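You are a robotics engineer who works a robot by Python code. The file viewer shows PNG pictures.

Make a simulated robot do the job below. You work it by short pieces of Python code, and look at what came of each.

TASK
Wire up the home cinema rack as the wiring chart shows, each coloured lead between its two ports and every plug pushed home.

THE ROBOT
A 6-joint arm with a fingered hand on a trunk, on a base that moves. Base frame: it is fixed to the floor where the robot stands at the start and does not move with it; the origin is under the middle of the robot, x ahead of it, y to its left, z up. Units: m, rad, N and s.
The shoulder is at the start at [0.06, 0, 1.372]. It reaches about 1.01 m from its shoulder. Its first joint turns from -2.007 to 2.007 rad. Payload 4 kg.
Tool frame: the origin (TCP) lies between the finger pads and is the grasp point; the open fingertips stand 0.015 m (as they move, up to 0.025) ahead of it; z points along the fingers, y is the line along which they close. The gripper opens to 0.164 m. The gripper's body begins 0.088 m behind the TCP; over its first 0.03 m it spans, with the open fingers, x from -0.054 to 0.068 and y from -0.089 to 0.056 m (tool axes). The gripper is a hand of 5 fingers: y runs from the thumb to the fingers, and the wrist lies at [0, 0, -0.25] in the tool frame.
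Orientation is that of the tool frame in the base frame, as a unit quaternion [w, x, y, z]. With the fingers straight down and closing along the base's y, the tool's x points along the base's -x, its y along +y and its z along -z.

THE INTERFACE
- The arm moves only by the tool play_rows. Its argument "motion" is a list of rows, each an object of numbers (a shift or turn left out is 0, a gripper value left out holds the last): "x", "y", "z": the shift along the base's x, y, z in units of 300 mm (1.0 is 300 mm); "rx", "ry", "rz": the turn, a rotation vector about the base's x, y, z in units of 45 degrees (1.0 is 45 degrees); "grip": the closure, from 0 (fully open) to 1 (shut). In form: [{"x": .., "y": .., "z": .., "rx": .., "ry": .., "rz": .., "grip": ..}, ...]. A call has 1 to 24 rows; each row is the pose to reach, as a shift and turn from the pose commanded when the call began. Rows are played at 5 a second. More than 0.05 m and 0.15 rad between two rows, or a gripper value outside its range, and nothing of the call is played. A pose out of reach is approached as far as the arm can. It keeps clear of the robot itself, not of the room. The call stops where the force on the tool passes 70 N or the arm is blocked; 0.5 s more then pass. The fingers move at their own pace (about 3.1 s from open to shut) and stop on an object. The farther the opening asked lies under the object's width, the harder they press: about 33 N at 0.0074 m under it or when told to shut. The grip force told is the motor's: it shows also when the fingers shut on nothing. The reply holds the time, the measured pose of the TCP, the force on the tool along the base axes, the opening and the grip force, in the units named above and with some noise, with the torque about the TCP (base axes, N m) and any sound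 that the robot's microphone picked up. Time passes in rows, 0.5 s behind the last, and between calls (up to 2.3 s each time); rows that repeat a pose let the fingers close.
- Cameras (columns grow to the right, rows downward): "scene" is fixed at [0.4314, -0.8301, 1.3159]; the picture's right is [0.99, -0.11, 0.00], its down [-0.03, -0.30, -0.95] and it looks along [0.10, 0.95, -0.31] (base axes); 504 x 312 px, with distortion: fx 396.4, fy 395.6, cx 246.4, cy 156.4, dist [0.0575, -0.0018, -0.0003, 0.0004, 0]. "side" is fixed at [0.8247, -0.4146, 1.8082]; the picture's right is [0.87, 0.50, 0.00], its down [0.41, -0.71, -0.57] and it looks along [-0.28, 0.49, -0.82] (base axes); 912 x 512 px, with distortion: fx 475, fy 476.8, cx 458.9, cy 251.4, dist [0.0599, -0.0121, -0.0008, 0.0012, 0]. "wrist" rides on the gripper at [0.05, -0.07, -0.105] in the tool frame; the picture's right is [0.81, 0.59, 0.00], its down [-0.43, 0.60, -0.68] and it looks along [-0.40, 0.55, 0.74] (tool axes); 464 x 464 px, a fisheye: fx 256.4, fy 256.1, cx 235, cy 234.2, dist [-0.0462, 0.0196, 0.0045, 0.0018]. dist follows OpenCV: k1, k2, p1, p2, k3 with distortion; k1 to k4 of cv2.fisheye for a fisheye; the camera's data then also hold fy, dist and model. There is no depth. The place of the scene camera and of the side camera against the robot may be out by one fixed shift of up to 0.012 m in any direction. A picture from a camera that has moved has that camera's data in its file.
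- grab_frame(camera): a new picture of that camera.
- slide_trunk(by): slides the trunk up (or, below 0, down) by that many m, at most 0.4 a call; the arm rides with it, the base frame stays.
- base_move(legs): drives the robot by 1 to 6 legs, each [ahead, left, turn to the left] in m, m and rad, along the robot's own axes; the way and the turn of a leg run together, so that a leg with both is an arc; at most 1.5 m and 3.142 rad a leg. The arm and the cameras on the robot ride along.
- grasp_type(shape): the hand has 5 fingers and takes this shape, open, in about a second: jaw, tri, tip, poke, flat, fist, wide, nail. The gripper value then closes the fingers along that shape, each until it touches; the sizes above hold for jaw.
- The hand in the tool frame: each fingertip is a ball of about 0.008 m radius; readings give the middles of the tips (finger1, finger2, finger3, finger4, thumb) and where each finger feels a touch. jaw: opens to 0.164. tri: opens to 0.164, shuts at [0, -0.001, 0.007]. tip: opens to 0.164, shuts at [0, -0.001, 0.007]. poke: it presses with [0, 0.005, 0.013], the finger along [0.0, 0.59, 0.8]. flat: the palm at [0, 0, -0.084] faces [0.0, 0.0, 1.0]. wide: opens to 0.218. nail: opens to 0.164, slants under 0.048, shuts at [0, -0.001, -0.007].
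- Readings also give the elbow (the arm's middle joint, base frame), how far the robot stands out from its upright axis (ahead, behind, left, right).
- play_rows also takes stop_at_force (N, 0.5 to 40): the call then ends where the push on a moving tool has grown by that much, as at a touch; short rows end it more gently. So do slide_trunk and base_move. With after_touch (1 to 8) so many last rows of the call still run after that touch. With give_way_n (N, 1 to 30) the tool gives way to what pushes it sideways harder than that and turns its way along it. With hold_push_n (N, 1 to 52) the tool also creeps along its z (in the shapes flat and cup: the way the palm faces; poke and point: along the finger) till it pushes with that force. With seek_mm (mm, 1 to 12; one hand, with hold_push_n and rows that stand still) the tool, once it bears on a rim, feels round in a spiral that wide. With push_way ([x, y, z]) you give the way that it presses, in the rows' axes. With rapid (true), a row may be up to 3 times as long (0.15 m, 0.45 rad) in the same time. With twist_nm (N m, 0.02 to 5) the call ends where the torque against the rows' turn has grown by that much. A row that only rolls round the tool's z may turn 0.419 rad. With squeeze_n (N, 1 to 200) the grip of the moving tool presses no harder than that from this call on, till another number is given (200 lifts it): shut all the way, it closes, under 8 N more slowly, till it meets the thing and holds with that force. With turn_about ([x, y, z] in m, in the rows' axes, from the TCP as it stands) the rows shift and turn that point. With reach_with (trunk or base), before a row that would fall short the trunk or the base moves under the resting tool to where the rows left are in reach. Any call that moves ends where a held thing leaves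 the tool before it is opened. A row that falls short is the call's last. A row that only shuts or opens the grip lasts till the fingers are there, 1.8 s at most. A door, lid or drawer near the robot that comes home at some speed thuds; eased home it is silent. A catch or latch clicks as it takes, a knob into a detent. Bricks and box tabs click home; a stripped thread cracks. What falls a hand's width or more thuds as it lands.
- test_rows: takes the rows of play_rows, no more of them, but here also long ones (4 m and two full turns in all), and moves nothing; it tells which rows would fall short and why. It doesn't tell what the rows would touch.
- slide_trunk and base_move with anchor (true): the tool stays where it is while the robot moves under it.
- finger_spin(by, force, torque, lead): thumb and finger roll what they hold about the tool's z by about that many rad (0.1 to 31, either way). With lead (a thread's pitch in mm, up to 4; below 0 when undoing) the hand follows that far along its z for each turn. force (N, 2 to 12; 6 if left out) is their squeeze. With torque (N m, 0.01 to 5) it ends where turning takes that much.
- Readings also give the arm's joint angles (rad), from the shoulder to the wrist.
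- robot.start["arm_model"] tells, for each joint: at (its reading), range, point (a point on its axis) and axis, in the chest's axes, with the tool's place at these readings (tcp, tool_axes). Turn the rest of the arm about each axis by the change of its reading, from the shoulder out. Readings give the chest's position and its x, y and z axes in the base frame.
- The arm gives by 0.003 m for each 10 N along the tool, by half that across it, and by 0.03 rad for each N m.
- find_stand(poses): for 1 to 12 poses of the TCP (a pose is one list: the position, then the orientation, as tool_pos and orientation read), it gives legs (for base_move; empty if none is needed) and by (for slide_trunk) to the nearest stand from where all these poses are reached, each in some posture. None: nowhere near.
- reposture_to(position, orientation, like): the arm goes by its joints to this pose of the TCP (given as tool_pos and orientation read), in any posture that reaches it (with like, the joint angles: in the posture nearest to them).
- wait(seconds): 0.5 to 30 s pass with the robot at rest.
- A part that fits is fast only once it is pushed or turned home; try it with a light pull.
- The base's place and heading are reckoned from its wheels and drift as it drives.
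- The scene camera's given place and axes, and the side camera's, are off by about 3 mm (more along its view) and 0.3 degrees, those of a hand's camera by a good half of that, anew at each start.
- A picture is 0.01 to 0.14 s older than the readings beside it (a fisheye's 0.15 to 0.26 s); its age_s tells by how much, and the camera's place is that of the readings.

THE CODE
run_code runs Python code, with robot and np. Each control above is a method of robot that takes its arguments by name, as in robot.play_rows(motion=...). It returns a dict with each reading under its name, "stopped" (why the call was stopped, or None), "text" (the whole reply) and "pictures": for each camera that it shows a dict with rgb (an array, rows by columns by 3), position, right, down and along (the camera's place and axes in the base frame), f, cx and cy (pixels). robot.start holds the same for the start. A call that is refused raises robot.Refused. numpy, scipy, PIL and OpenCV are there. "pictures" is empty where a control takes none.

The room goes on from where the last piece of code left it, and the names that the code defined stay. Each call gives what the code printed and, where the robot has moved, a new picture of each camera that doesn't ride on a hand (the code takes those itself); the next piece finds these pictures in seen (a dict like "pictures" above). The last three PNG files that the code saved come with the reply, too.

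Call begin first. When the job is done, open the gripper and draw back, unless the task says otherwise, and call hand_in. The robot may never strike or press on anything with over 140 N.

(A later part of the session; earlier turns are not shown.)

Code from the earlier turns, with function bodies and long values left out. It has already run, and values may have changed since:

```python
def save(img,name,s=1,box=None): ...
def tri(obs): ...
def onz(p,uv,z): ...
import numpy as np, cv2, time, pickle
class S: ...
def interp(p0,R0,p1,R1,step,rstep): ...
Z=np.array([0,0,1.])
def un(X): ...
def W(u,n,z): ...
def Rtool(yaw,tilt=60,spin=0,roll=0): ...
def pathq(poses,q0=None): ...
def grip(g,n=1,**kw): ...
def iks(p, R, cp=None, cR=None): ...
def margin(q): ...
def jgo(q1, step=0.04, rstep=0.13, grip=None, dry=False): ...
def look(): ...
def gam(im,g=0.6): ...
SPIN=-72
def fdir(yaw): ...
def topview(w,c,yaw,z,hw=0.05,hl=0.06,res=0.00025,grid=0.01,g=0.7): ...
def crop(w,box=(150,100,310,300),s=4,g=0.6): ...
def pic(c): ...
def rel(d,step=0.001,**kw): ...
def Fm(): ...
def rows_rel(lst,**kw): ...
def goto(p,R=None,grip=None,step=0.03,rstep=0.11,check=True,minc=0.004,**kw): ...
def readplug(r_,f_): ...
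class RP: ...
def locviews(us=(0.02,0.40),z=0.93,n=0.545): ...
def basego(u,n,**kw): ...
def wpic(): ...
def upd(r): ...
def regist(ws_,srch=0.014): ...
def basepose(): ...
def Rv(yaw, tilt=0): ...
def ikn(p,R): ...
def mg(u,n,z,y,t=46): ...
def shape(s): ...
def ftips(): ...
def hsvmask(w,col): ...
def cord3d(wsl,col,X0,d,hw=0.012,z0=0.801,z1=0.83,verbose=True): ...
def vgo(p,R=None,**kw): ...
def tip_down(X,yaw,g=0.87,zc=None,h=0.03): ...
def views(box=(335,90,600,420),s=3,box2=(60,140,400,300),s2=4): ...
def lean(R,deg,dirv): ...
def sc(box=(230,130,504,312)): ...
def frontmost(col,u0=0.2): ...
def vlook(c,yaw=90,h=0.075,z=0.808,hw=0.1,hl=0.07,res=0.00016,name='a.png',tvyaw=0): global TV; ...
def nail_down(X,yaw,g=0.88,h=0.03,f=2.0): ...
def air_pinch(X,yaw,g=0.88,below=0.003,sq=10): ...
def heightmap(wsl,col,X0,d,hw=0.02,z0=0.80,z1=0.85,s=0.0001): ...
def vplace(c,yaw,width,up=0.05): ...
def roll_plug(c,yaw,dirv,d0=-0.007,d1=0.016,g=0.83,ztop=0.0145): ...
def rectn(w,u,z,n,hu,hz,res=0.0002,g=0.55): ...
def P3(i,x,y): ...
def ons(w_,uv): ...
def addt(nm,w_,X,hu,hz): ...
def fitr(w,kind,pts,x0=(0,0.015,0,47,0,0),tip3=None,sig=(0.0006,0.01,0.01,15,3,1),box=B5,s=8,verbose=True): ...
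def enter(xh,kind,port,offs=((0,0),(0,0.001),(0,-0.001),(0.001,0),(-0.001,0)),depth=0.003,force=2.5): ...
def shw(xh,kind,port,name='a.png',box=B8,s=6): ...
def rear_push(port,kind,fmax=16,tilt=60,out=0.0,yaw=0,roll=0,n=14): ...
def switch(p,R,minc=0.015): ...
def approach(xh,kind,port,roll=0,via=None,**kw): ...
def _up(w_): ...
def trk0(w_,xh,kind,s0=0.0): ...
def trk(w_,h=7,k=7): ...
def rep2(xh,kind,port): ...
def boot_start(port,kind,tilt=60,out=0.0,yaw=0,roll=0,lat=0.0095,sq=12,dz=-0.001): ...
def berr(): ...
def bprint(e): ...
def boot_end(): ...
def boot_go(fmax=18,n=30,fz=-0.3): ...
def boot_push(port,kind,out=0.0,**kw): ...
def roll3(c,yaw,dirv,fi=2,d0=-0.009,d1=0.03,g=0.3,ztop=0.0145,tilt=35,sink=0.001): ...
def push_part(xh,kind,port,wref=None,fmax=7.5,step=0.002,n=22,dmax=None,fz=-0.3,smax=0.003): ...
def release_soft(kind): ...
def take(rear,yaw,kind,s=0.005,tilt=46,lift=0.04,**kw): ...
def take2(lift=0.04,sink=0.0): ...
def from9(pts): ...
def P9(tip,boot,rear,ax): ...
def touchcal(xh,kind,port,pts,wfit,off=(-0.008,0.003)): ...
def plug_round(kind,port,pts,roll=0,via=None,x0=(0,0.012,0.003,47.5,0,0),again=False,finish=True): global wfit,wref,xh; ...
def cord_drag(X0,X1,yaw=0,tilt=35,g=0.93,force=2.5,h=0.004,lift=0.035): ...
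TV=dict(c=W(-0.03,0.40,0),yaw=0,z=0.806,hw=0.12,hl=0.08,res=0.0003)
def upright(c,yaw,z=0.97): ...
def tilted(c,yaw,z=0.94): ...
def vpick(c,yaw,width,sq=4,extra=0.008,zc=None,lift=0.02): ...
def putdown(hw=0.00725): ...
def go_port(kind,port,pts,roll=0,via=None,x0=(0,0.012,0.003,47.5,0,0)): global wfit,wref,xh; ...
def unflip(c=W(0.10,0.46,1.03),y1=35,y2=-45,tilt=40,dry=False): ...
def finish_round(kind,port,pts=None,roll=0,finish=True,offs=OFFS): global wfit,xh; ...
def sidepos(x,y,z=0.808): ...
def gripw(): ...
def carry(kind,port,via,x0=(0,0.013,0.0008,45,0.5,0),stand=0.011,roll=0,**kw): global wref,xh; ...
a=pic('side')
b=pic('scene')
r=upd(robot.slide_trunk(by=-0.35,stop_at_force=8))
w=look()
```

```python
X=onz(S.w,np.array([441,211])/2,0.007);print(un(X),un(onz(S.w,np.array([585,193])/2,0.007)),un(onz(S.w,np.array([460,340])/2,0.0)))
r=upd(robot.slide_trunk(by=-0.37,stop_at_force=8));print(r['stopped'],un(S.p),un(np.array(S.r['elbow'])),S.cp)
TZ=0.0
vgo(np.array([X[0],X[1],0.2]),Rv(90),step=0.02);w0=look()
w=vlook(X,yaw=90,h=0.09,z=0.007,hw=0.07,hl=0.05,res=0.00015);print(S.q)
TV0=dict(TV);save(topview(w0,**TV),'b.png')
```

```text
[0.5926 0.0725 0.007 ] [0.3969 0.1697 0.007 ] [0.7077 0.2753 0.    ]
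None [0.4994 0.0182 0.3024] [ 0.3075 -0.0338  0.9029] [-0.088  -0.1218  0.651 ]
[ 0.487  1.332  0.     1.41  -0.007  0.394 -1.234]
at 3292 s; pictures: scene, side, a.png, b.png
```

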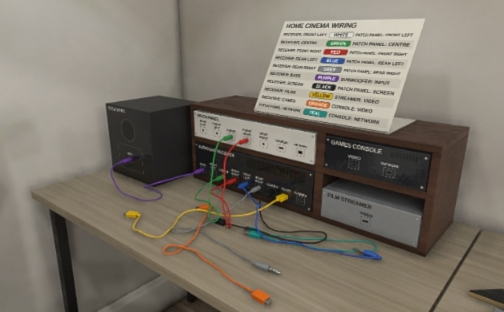

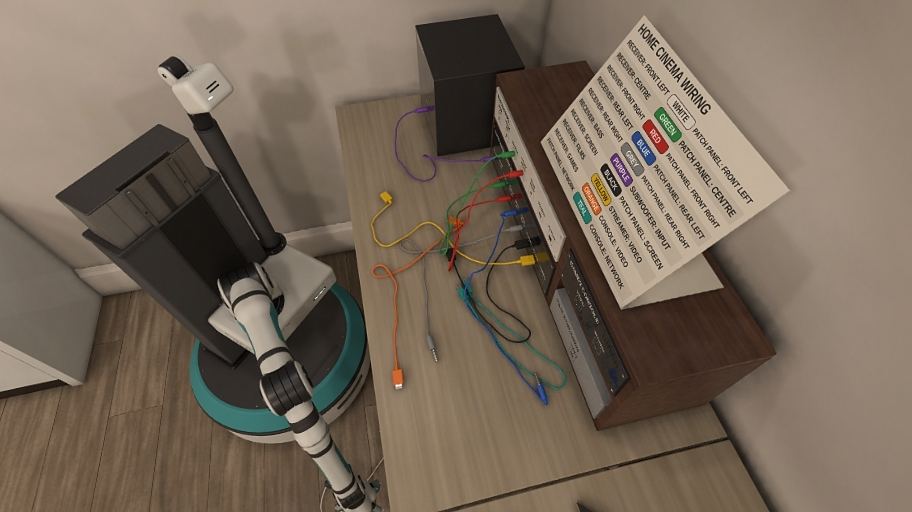

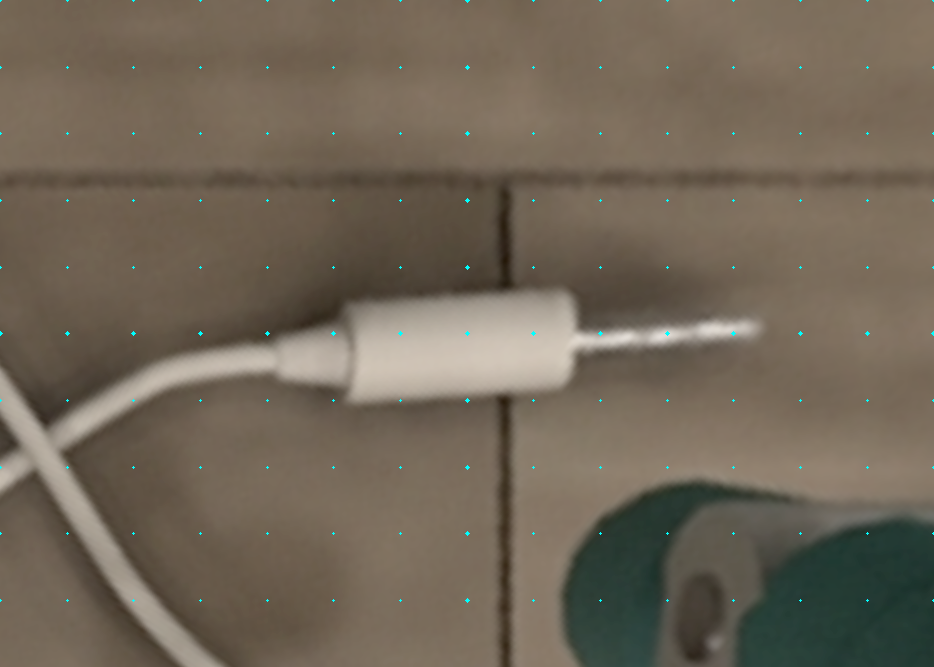

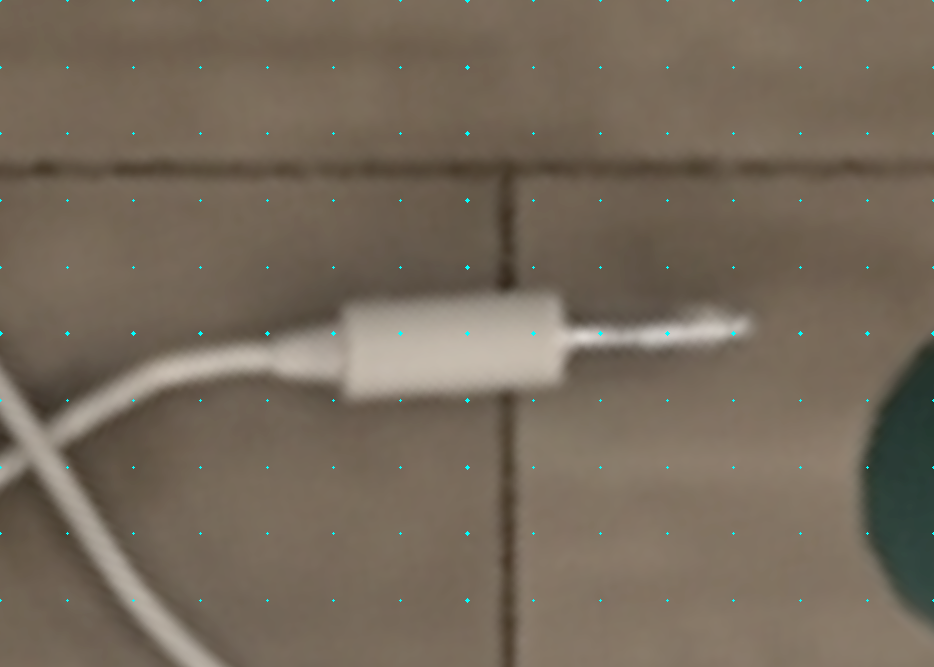

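```python
def npick(c,yaw,width,sq=5,extra=0.012,lift=0.03):
    g=1-(width+extra)/0.164
    if S.r['shape']!='nail': shape('nail')
    grip(g,1,squeeze_n=sq);grip(g,1);grip(g,1);look();ftips()
    R=Rv(yaw);ft=np.array(S.r['fingertips']);mid=(ft[1:3].mean(0)+ft[4])/2;P_=np.array([c[0],c[1],TZ+0.008])-R@mid
    vgo(P_+Z*0.03,R);look();e=S.p-(P_+Z*0.03);e[2]=0
    vgo(P_+Z*0.016-e*0.7,R,step=0.005);look();e=S.p-P_;e[2]=0
    vgo(P_-Z*0.004-e*0.7,R,step=0.0012,stop_at_force=2.5);look();print('down err',np.round(un(S.p-P_)*1000,1),np.round(Fm(),1));S.w0=S.w
    rows_rel([(Z*0,g)]*2+[(Z*0,1.0)]*6,squeeze_n=sq,hold_push_n=3);look();ftips();print(np.round(un(S.p-P_)*1000,1),np.round(Fm(),1));S.w1=S.w
    rel(Z*lift,step=0.006);look();ftips()
    save(np.hstack([crop(x_,(160,130,330,310),3,0.7) for x_ in (S.w0,S.w1,S.w)]),'a.png')
rear,yaw=readplug((348,352),(570,338));c=rear+fdir(yaw)*0.015
npick(c,yaw+180,0.0145,lift=0.04)
upd(robot.wait(seconds=12));look();ftips();save(crop(S.w,(160,130,330,310),3,0.7),'b.png')
```

```text
rear [0.5748 0.0697 0.007 ] yaw -86.4 len 33.4
nail [[112, -37, -10], [12, 17, -8], [-12, 17, -6], [-113, -37, -11], [0, -21, -6]] 0.0264 0.0 None
down err [-1.2 -0.8  0.7] [-0.1  0.   0.5]
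nail [[107, -36, -6], [9, 12, -8], [-8, 12, -8], [-106, -34, -4], [0, -14, -7]] 0.0128 5.0 [[0.1073, -0.0344, 0.0015], [0.0086, 0.0062, -0.0076], [-0.0077, 0.0062, -0.0068], [-0.1068, -0.0344, 0.0007], [0.0003, -0.0081, -0.007]]
[0.  0.4 0.3] [-0.5 -0.6  5.4]
nail [[93, -30, 3], [9, 12, -8], [-8, 12, -8], [-94, -30, 2], [0, -14, -7]] 0.0128 5.3 [None, [0.0078, 0.0059, -0.0066], [-0.0076, 0.0062, -0.0072], None, [-0.0003, -0.0077, -0.0084]]
nail [[93, -30, 3], [9, 12, -8], [-8, 12, -8], [-94, -30, 2], [0, -14, -7]] 0.0128 4.9 [None, [0.0085, 0.0065, -0.0069], [-0.0084, 0.0054, -0.0071], None, [0.0005, -0.0078, -0.0068]]
at 3321 s; pictures: scene, side, a.png, b.png
```

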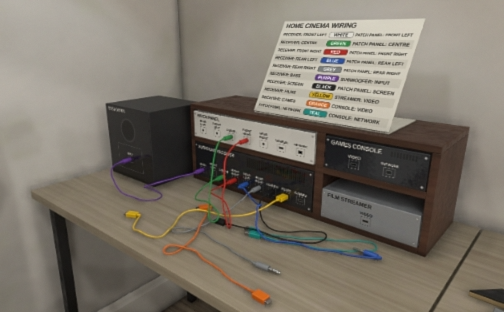

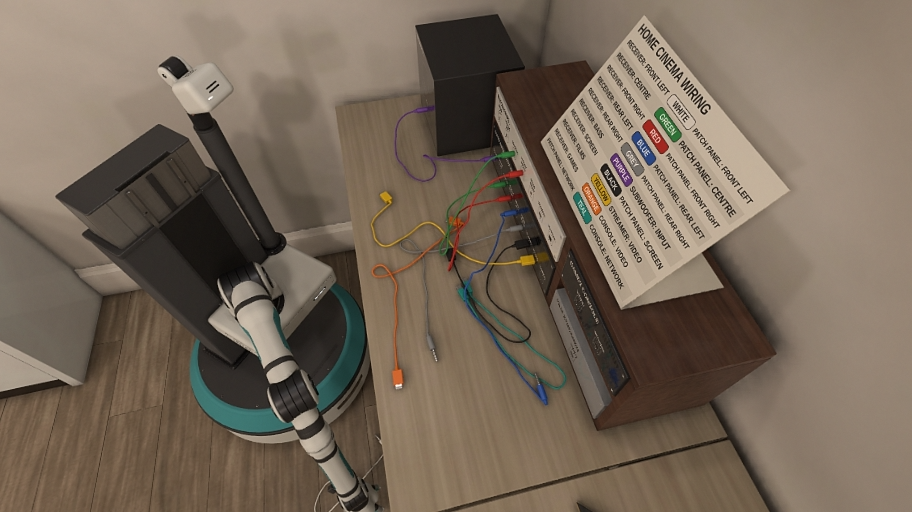

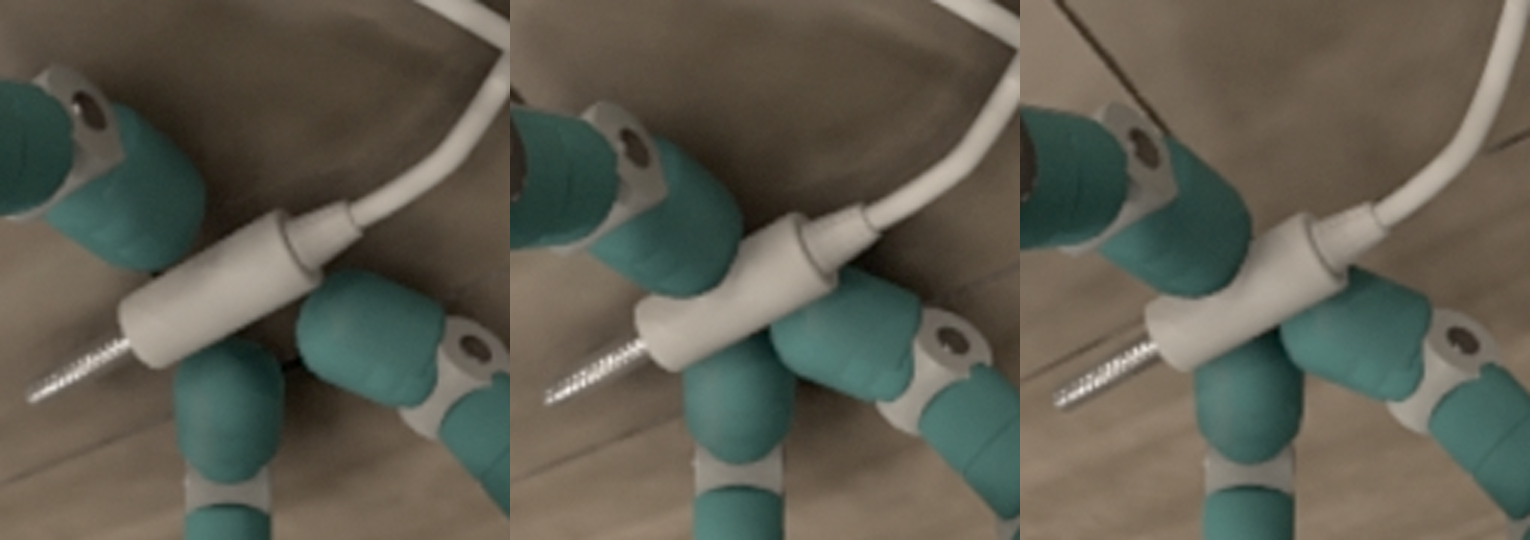

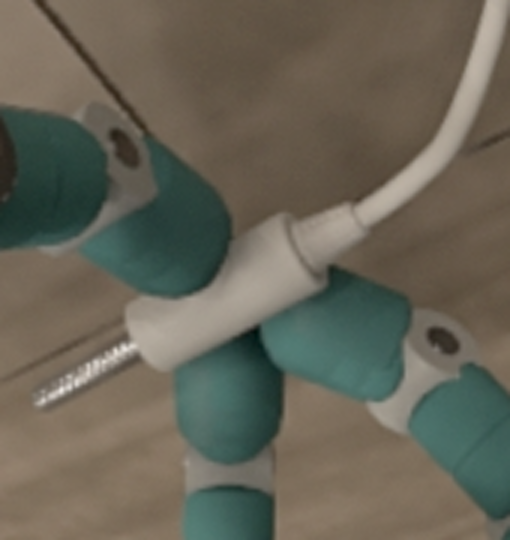

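```python
grip(1.0,2,squeeze_n=7)
vgo(W(0.56,0.05,0.2),Rv(93),step=0.012);vgo(W(0.52,0.03,0.33),Rv(93),step=0.012);look();ftips()
for by in (0.36,0.36):
    r=upd(robot.slide_trunk(by=by));print(r['stopped'],un(S.p),S.cp);look();ftips()
    assert S.r['opening']>0.01
TZ=0.801
sh=S.cp+np.array([0.06,0,0])
for dz in (0,0.085):
  for u,n in [(0.5,0.08),(0.25,0.3),(0,0.32),(-0.3,0.32)]:
    p=W(u,n,1.55);d=p-sh;d[2]=0
    print(dz,u,n,[(t,[np.round(q,2).tolist() for q in iks(p,lean(Rv(93),t,d),S.cp+Z*dz,S.cR) if q[3]>0 and abs(q[4])<1.5 and margin(q)>0.05][:1]) for t in (15,30)])
```

```text
nail [[88, -28, 5], [9, 12, -8], [-7, 13, -8], [-90, -29, 6], [0, -14, -8]] 0.0121 6.8 [None, [0.0084, 0.0057, -0.0077], [-0.008, 0.0063, -0.0071], None, [-0.0002, -0.0081, -0.0078]]
None [0.5201 0.0295 0.6883] [-0.087  -0.1238  1.0128]
nail [[88, -28, 5], [9, 12, -8], [-7, 13, -8], [-90, -29, 6], [0, -14, -8]] 0.0122 6.7 [None, [0.0075, 0.0065, -0.0068], [-0.0081, 0.0055, -0.0083], None, [0.0002, -0.0082, -0.007]]
None [0.521  0.0292 1.0496] [-0.0871 -0.1229  1.3718]
nail [[88, -28, 5], [8, 11, -8], [-7, 13, -8], [-90, -29, 6], [0, -13, -7]] 0.0125 7.2 [None, [0.008, 0.0051, -0.0065], [-0.0083, 0.0066, -0.0077], None, [0.0001, -0.0086, -0.007]]
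0 0.5 0.08 [(15, []), (30, [])]
0 0.25 0.3 [(15, []), (30, [])]
0 0 0.32 [(15, []), (30, [])]
0 -0.3 0.32 [(15, []), (30, [[-1.47, -0.01, 0.0, 1.57, -0.0, 1.06, 0.67]])]
0.085 0.5 0.08 [(15, [[0.41, -0.12, 0.0, 1.83, -0.0, 1.17, -1.22]]), (30, [])]
0.085 0.25 0.3 [(15, [[-0.34, -0.19, 0.0, 1.9, -0.0, 1.17, -0.47]]), (30, [])]
0.085 0 0.32 [(15, [[-0.92, -0.22, 0.0, 1.93, -0.0, 1.17, 0.11]]), (30, [])]
0.085 -0.3 0.32 [(15, [[-1.47, 0.16, 0.0, 1.53, -0.0, 1.2, 0.67]]), (30, [[-1.47, -0.01, 0.0, 1.78, -0.0, 0.85, 0.67]])]
at 3340 s; pictures: scene, side
```

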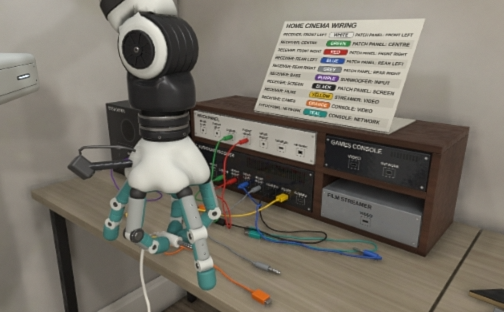

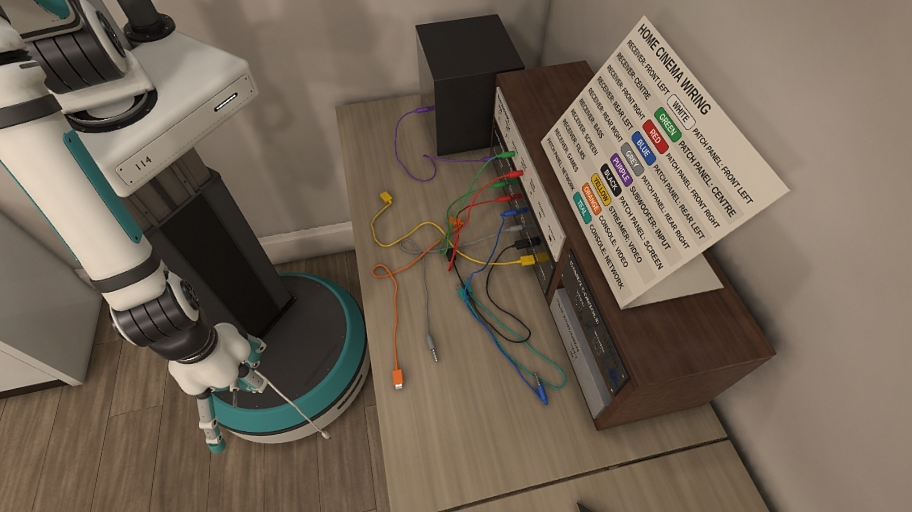

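```python
r=upd(robot.slide_trunk(by=0.08));look();sh=S.cp+np.array([0.06,0,0])
def hi(u,n,z,t=15,yaw=93):
    p=W(u,n,z);d=p-sh;d[2]=0;return p,lean(Rv(yaw),t,d)
def qof(p,R): return min([q for q in iks(p,R) if q[3]>0],key=lambda q:np.abs(q-S.q).sum())
for wp in [(0.53,0.06,1.35,5),(0.54,0.10,1.54,15)]:
    q=qof(*hi(*wp));print(np.round(q,2),round(margin(q),2));jgo(q,step=0.012,rstep=0.05)
upd(robot.wait(seconds=2));look();ftips();a=pic('side');b=pic('scene');save(np.hstack([a['rgb'][:, 150:560],cv2.resize(b['rgb'],(827,512))]),'a.png',1.4)
for wp in [(0.4,0.3,1.54,15),(0.1,0.34,1.54,15),(-0.3,0.32,1.54,15)]:
    q=qof(*hi(*wp));print(np.round(q,2),round(margin(q),2))
```

```text
[ 0.47  0.2   0.    1.96 -0.    0.9  -1.28] 0.51
[ 0.41  0.01  0.    1.71  0.    1.16 -1.21] 0.26
nail [[88, -28, 5], [8, 11, -8], [-8, 11, -7], [-90, -29, 6], [-1, -15, -8]] 0.0122 6.8 [None, [0.0082, 0.0044, -0.0044], [-0.0084, 0.0051, -0.0077], None, [0.0004, -0.0083, -0.0072]]
[-0.07  0.04  0.    1.68  0.    1.16 -0.74] 0.25
[-0.68 -0.18  0.    1.91  0.    1.15 -0.12] 0.13
[-1.47  0.15  0.    1.55  0.    1.18  0.66] 0.23
at 3357 s; pictures: scene, side, a.png
```

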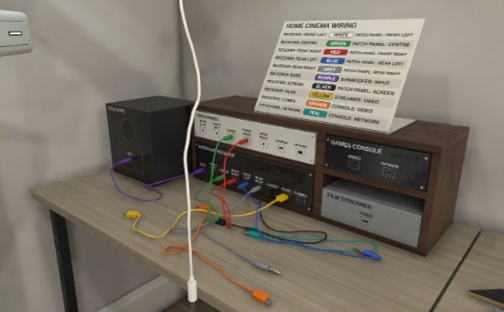

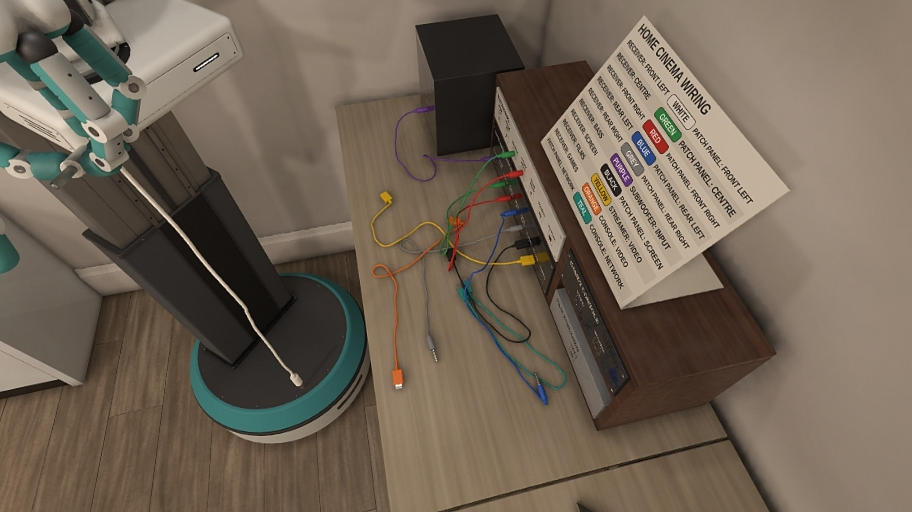

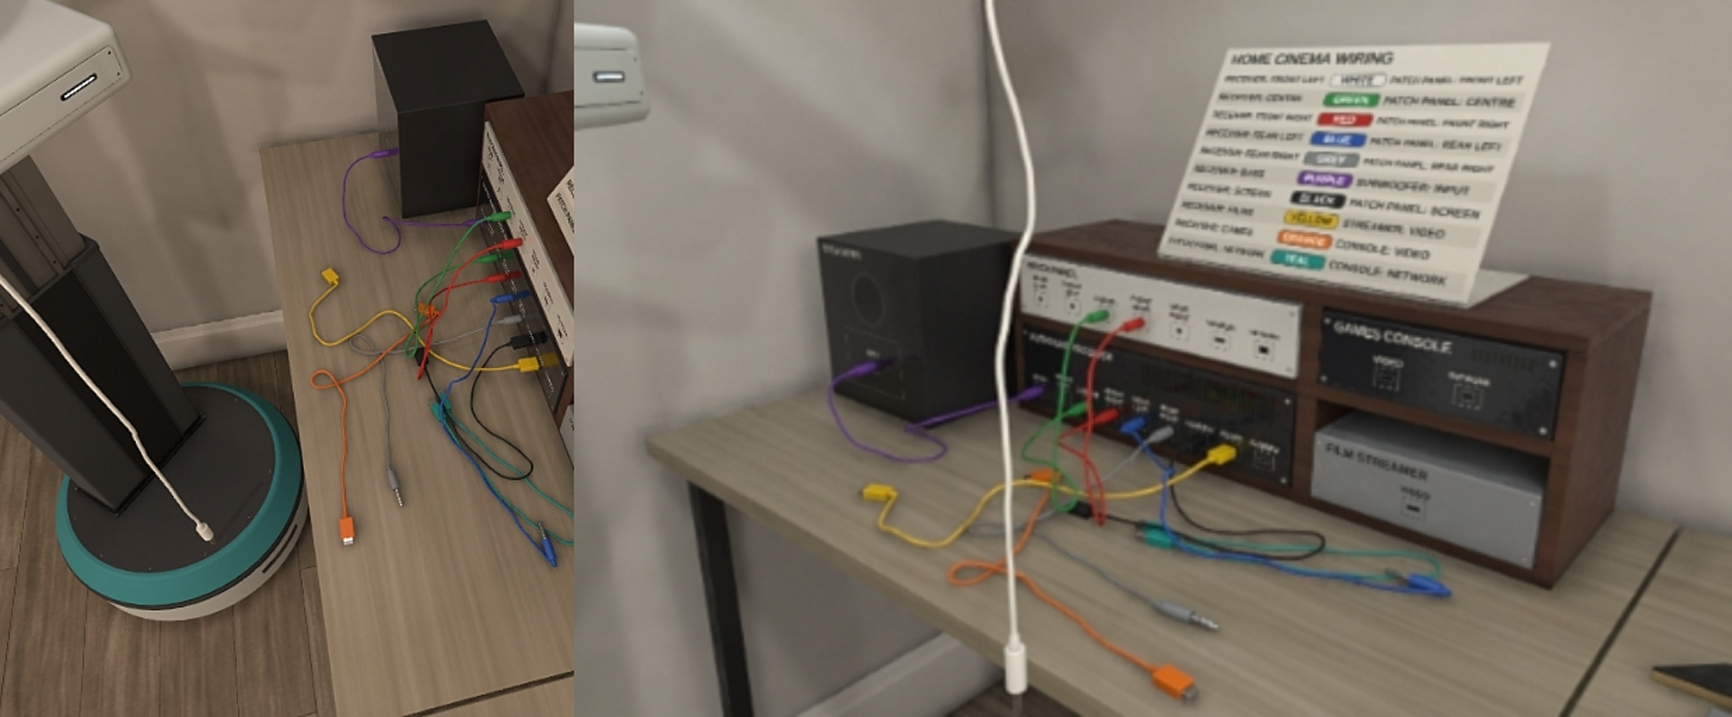

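```python
for wp in [(0.4,0.3,1.54,15),(0.1,0.35,1.54,15),(-0.29,0.33,1.54,15)]:
    q=qof(*hi(*wp));jgo(q,step=0.012,rstep=0.04)
upd(robot.wait(seconds=3));look();ftips()
def seq(wps,step=0.01):
    for p,R in wps:
        qs,e=pathq(interp(S.p,S.R,p,R,0.02,0.1));assert e<0.004,(e,qs[-1]);vgo(p,R,step=step,rstep=0.06)
seq([hi(-0.29,0.33,1.51,13),hi(-0.255,0.33,1.44,8),hi(-0.15,0.33,1.30,0),hi(-0.04,0.325,1.17,0)])
look();ftips();views(box=(310,70,560,330),s=4)
```

```text
nail [[88, -28, 5], [8, 11, -8], [-7, 10, -8], [-90, -29, 6], [0, -14, -7]] 0.0123 7.2 [None, [0.0081, 0.0047, -0.0032], [-0.0075, 0.0048, -0.0072], None, [0.0005, -0.0092, -0.0069]]
nail [[88, -28, 5], [8, 11, -8], [-9, 12, -8], [-90, -29, 6], [0, -14, -7]] 0.0123 7.1 [None, [0.0077, 0.0034, -0.0032], [-0.0082, 0.0059, -0.007], None, [0.0, -0.0087, -0.0069]]
at 3398 s; pictures: scene, side, b.png, c.png
```

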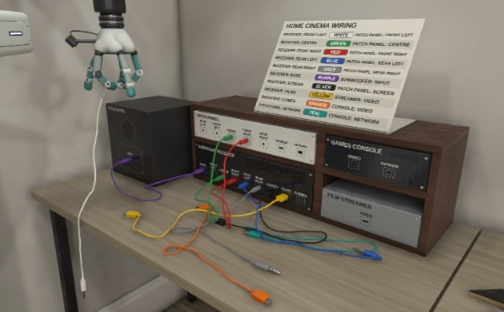

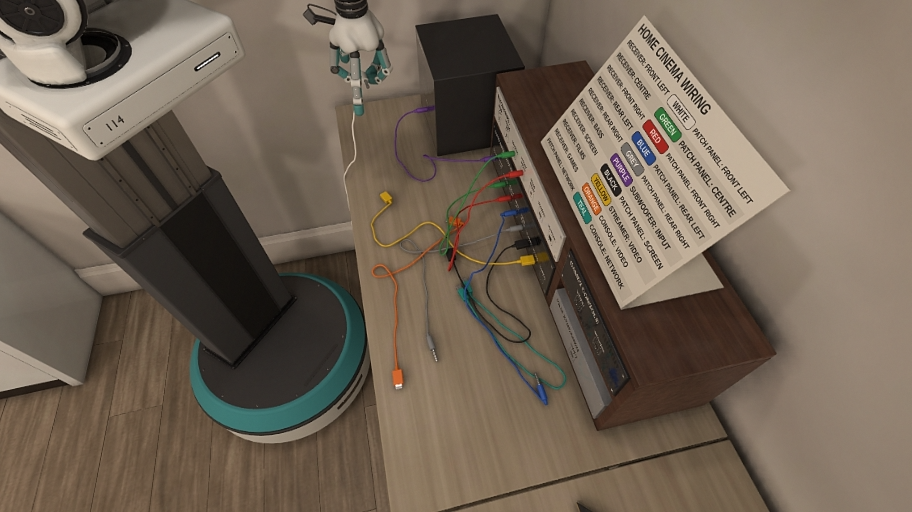

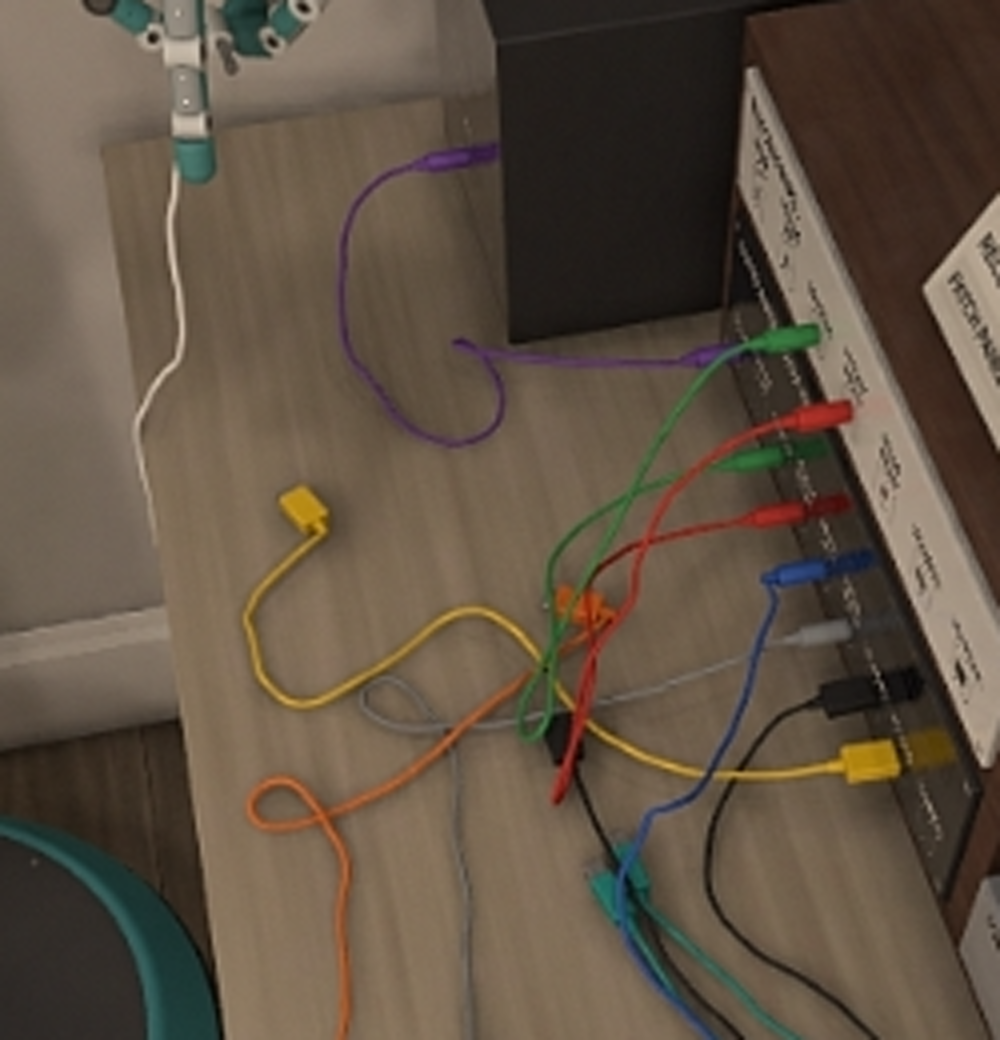

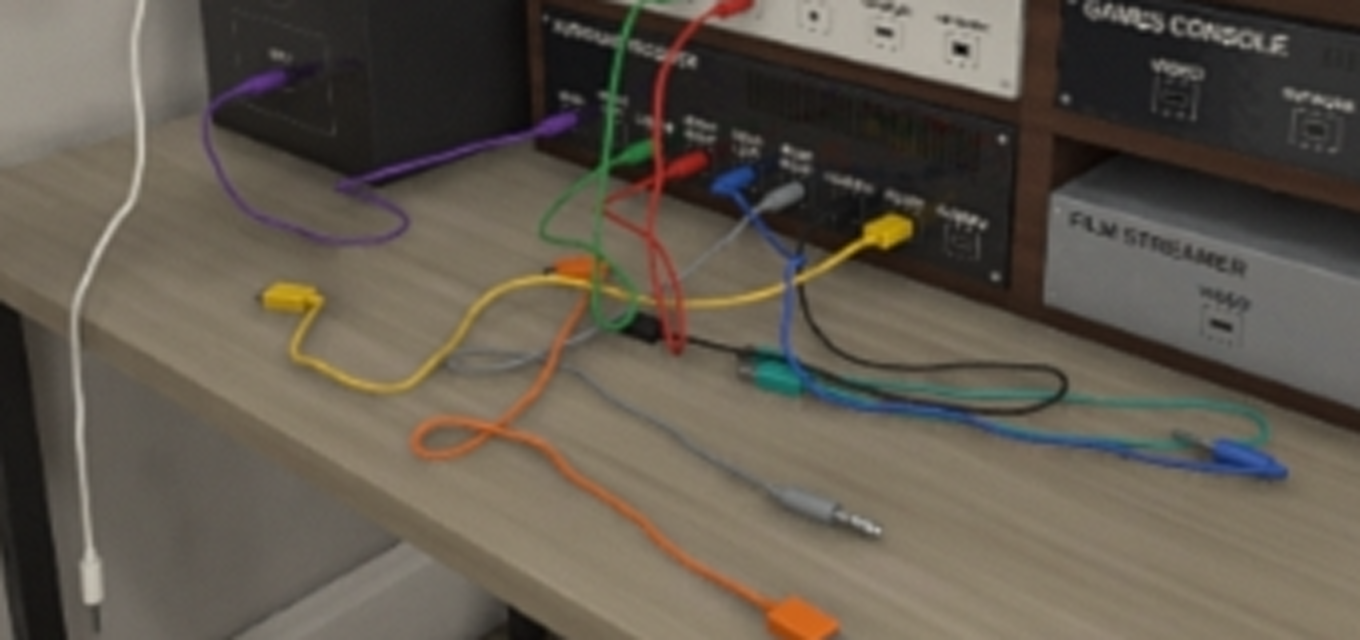

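```python
seq([hi(-0.12,0.33,1.30,0),hi(-0.2,0.32,1.44,8),hi(-0.26,0.31,1.55,15)],step=0.008)
upd(robot.wait(seconds=3));look();ftips();views(box=(310,70,560,330),s=3)
```

```text
nail [[88, -28, 5], [8, 11, -8], [-8, 13, -7], [-90, -29, 6], [0, -14, -7]] 0.0127 6.9 [None, [0.0086, 0.0039, -0.003], [-0.0083, 0.0068, -0.007], None, [-0.0005, -0.0076, -0.0069]]
at 3418 s; pictures: scene, side, b.png, c.png
```

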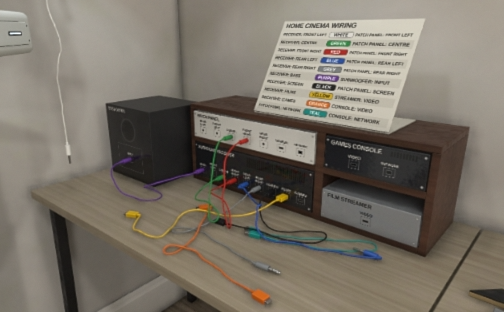

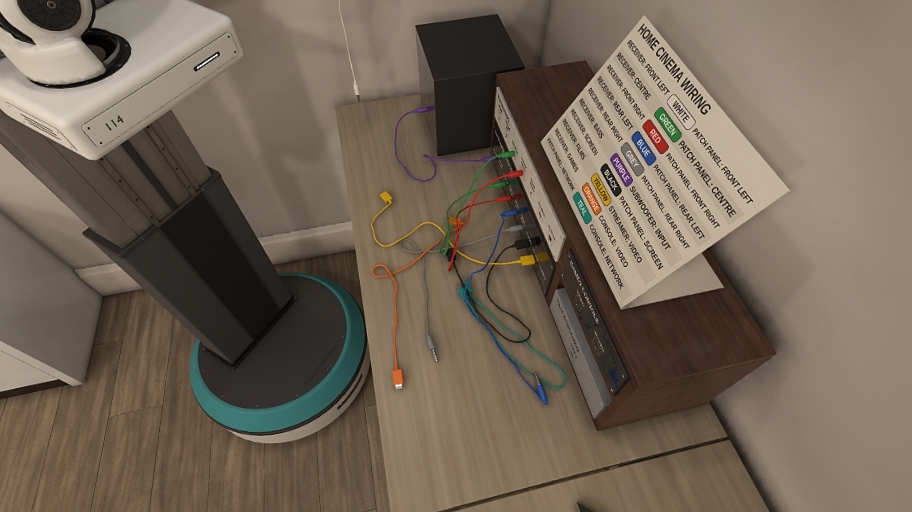

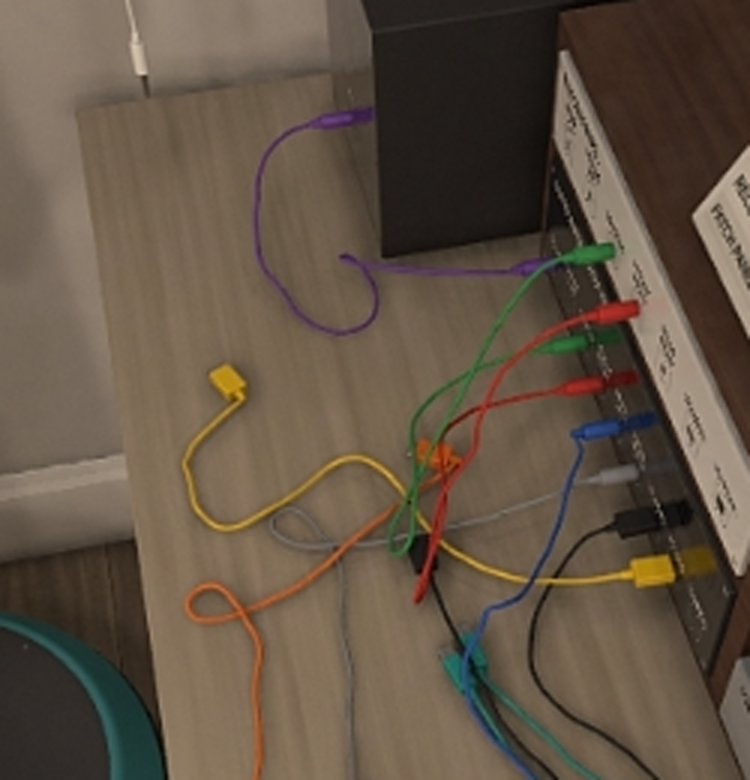

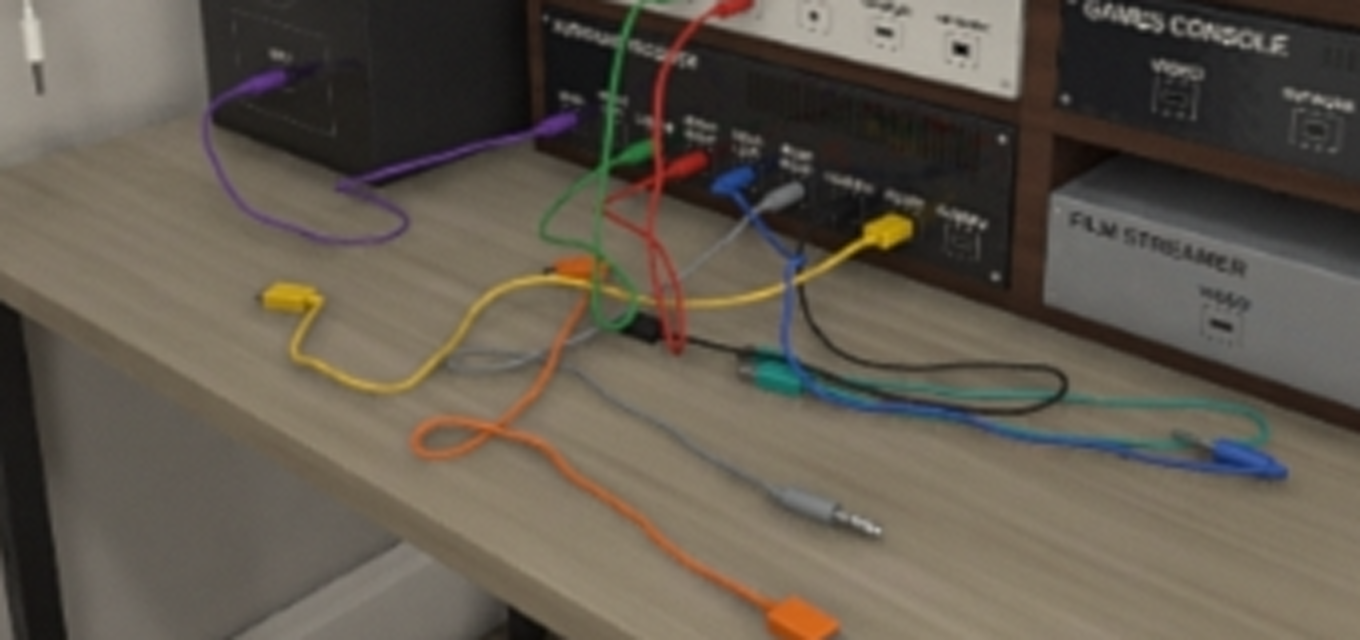

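```python
a=pic('side');b=pic('scene');Y=tri([(a,np.array([359,102.])),(b,np.array([69.7,163.3]))]);Y=Y[0] if isinstance(Y,tuple) else Y;print(un(Y),un(S.p))
hz=S.p[2]-Y[2];print('hang',hz)
z0=TZ+hz;u0=-0.28;n0=0.31
def LP(du,dz,t): return hi(u0+du,n0+du*0.118,z0-dz,t)
seq([LP(0,-0.015,15),LP(0.03,0.01,14),LP(0.11,0.05,12),LP(0.25,0.115,8),LP(0.45,0.25,0)],step=0.008)
look();ftips();views(box=(310,70,600,420),s=3)
```

```text
[-0.3203  0.2994  0.898 ] [-0.2619  0.3097  1.5469]
hang 0.6489282989648424
nail [[88, -28, 5], [6, 12, -9], [-9, 11, -8], [-90, -29, 6], [0, -14, -8]] 0.0133 7.0 [None, [0.008, 0.0057, -0.004], [-0.0089, 0.0062, -0.0072], None, [-0.0002, -0.0082, -0.0069]]
at 3438 s; pictures: scene, side, b.png, c.png
```

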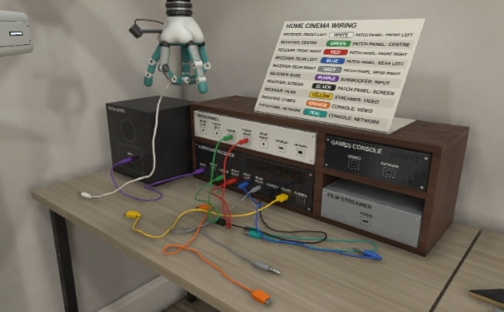

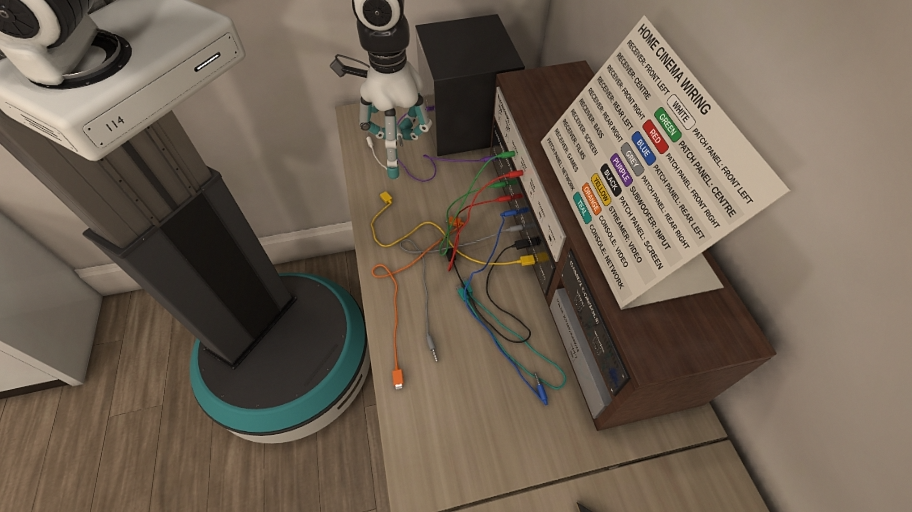

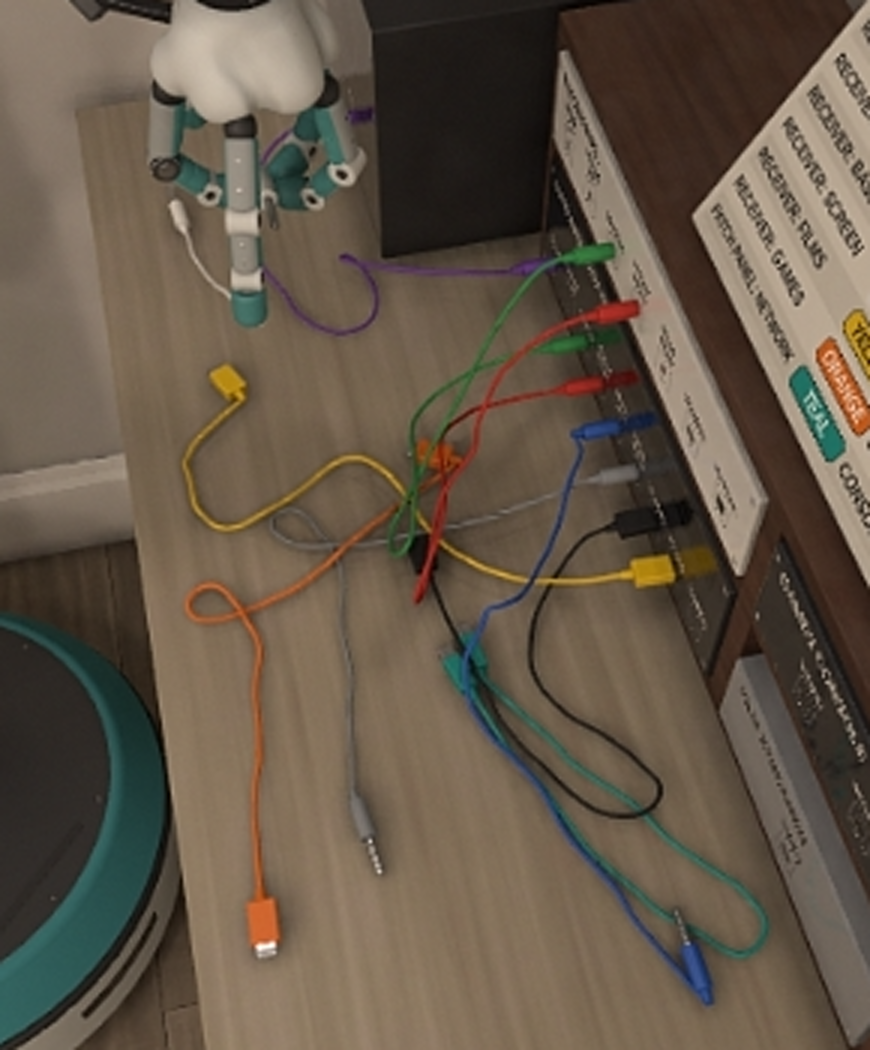

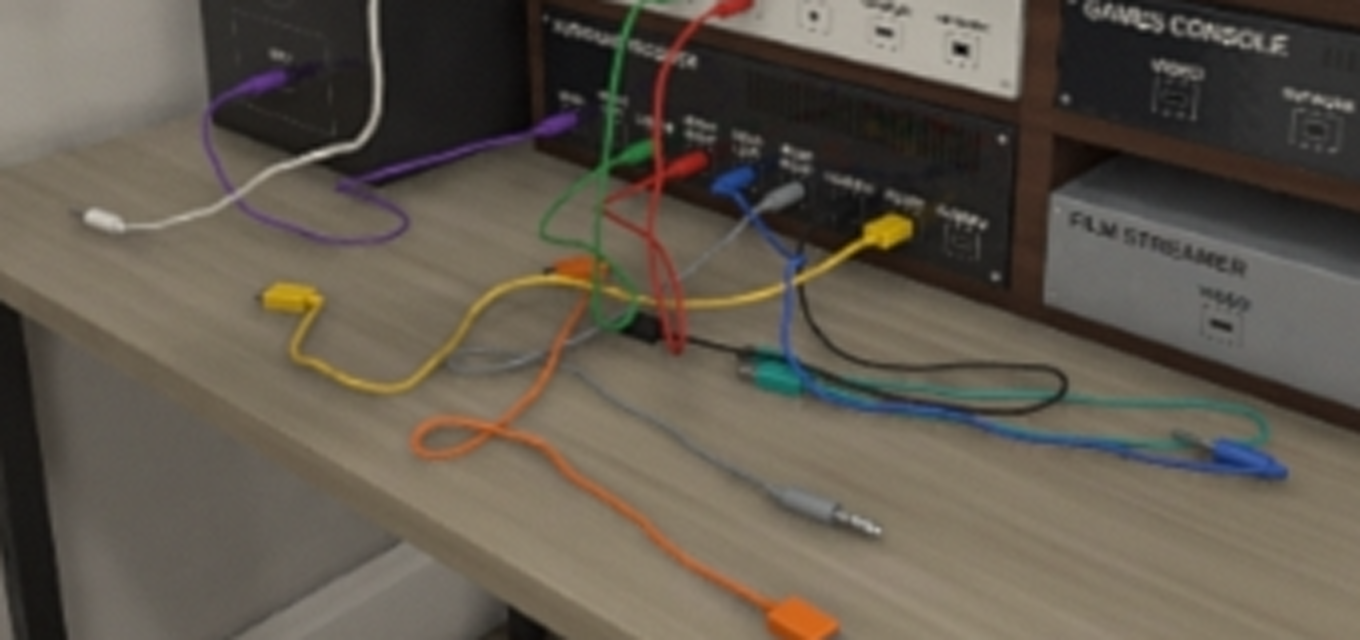

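```python
def nplace(c,yaw,width,up=0.05,extra=0.014):
    R=Rv(yaw);ft=np.array(S.r['fingertips']);mid=(ft[1:3].mean(0)+ft[4])/2;P_=np.array([c[0],c[1],TZ+0.008])-R@mid
    vgo(P_+Z*0.022,R,step=0.01,rstep=0.08)
    vgo(P_-Z*0.002,R,step=0.002,stop_at_force=1.5);look();print('placed',np.round(un(S.p-P_)*1000,1),np.round(Fm(),1))
    g=1-(width+0.004)/0.164;g2=1-(width+extra)/0.164
    rows_rel([(Z*0.0005,g)]*3+[(Z*0.001,g2)]*4,squeeze_n=3);rel(Z*up,step=0.008);look()
seq([hi(0.27,0.375,1.15,0)],step=0.008)
r=upd(robot.slide_trunk(by=-0.12));look()
seq([hi(0.36,0.385,0.93,0),hi(0.42,0.395,0.85,0)],step=0.008)
nplace(W(0.445,0.405,0),95,0.0145,up=0.08)
views(box=(310,70,600,420),s=3)
```

```text
placed [ 0.5 -1.7 12. ] [-0.2  0.1  0.9]
at 3460 s; pictures: scene, side, b.png, c.png
```

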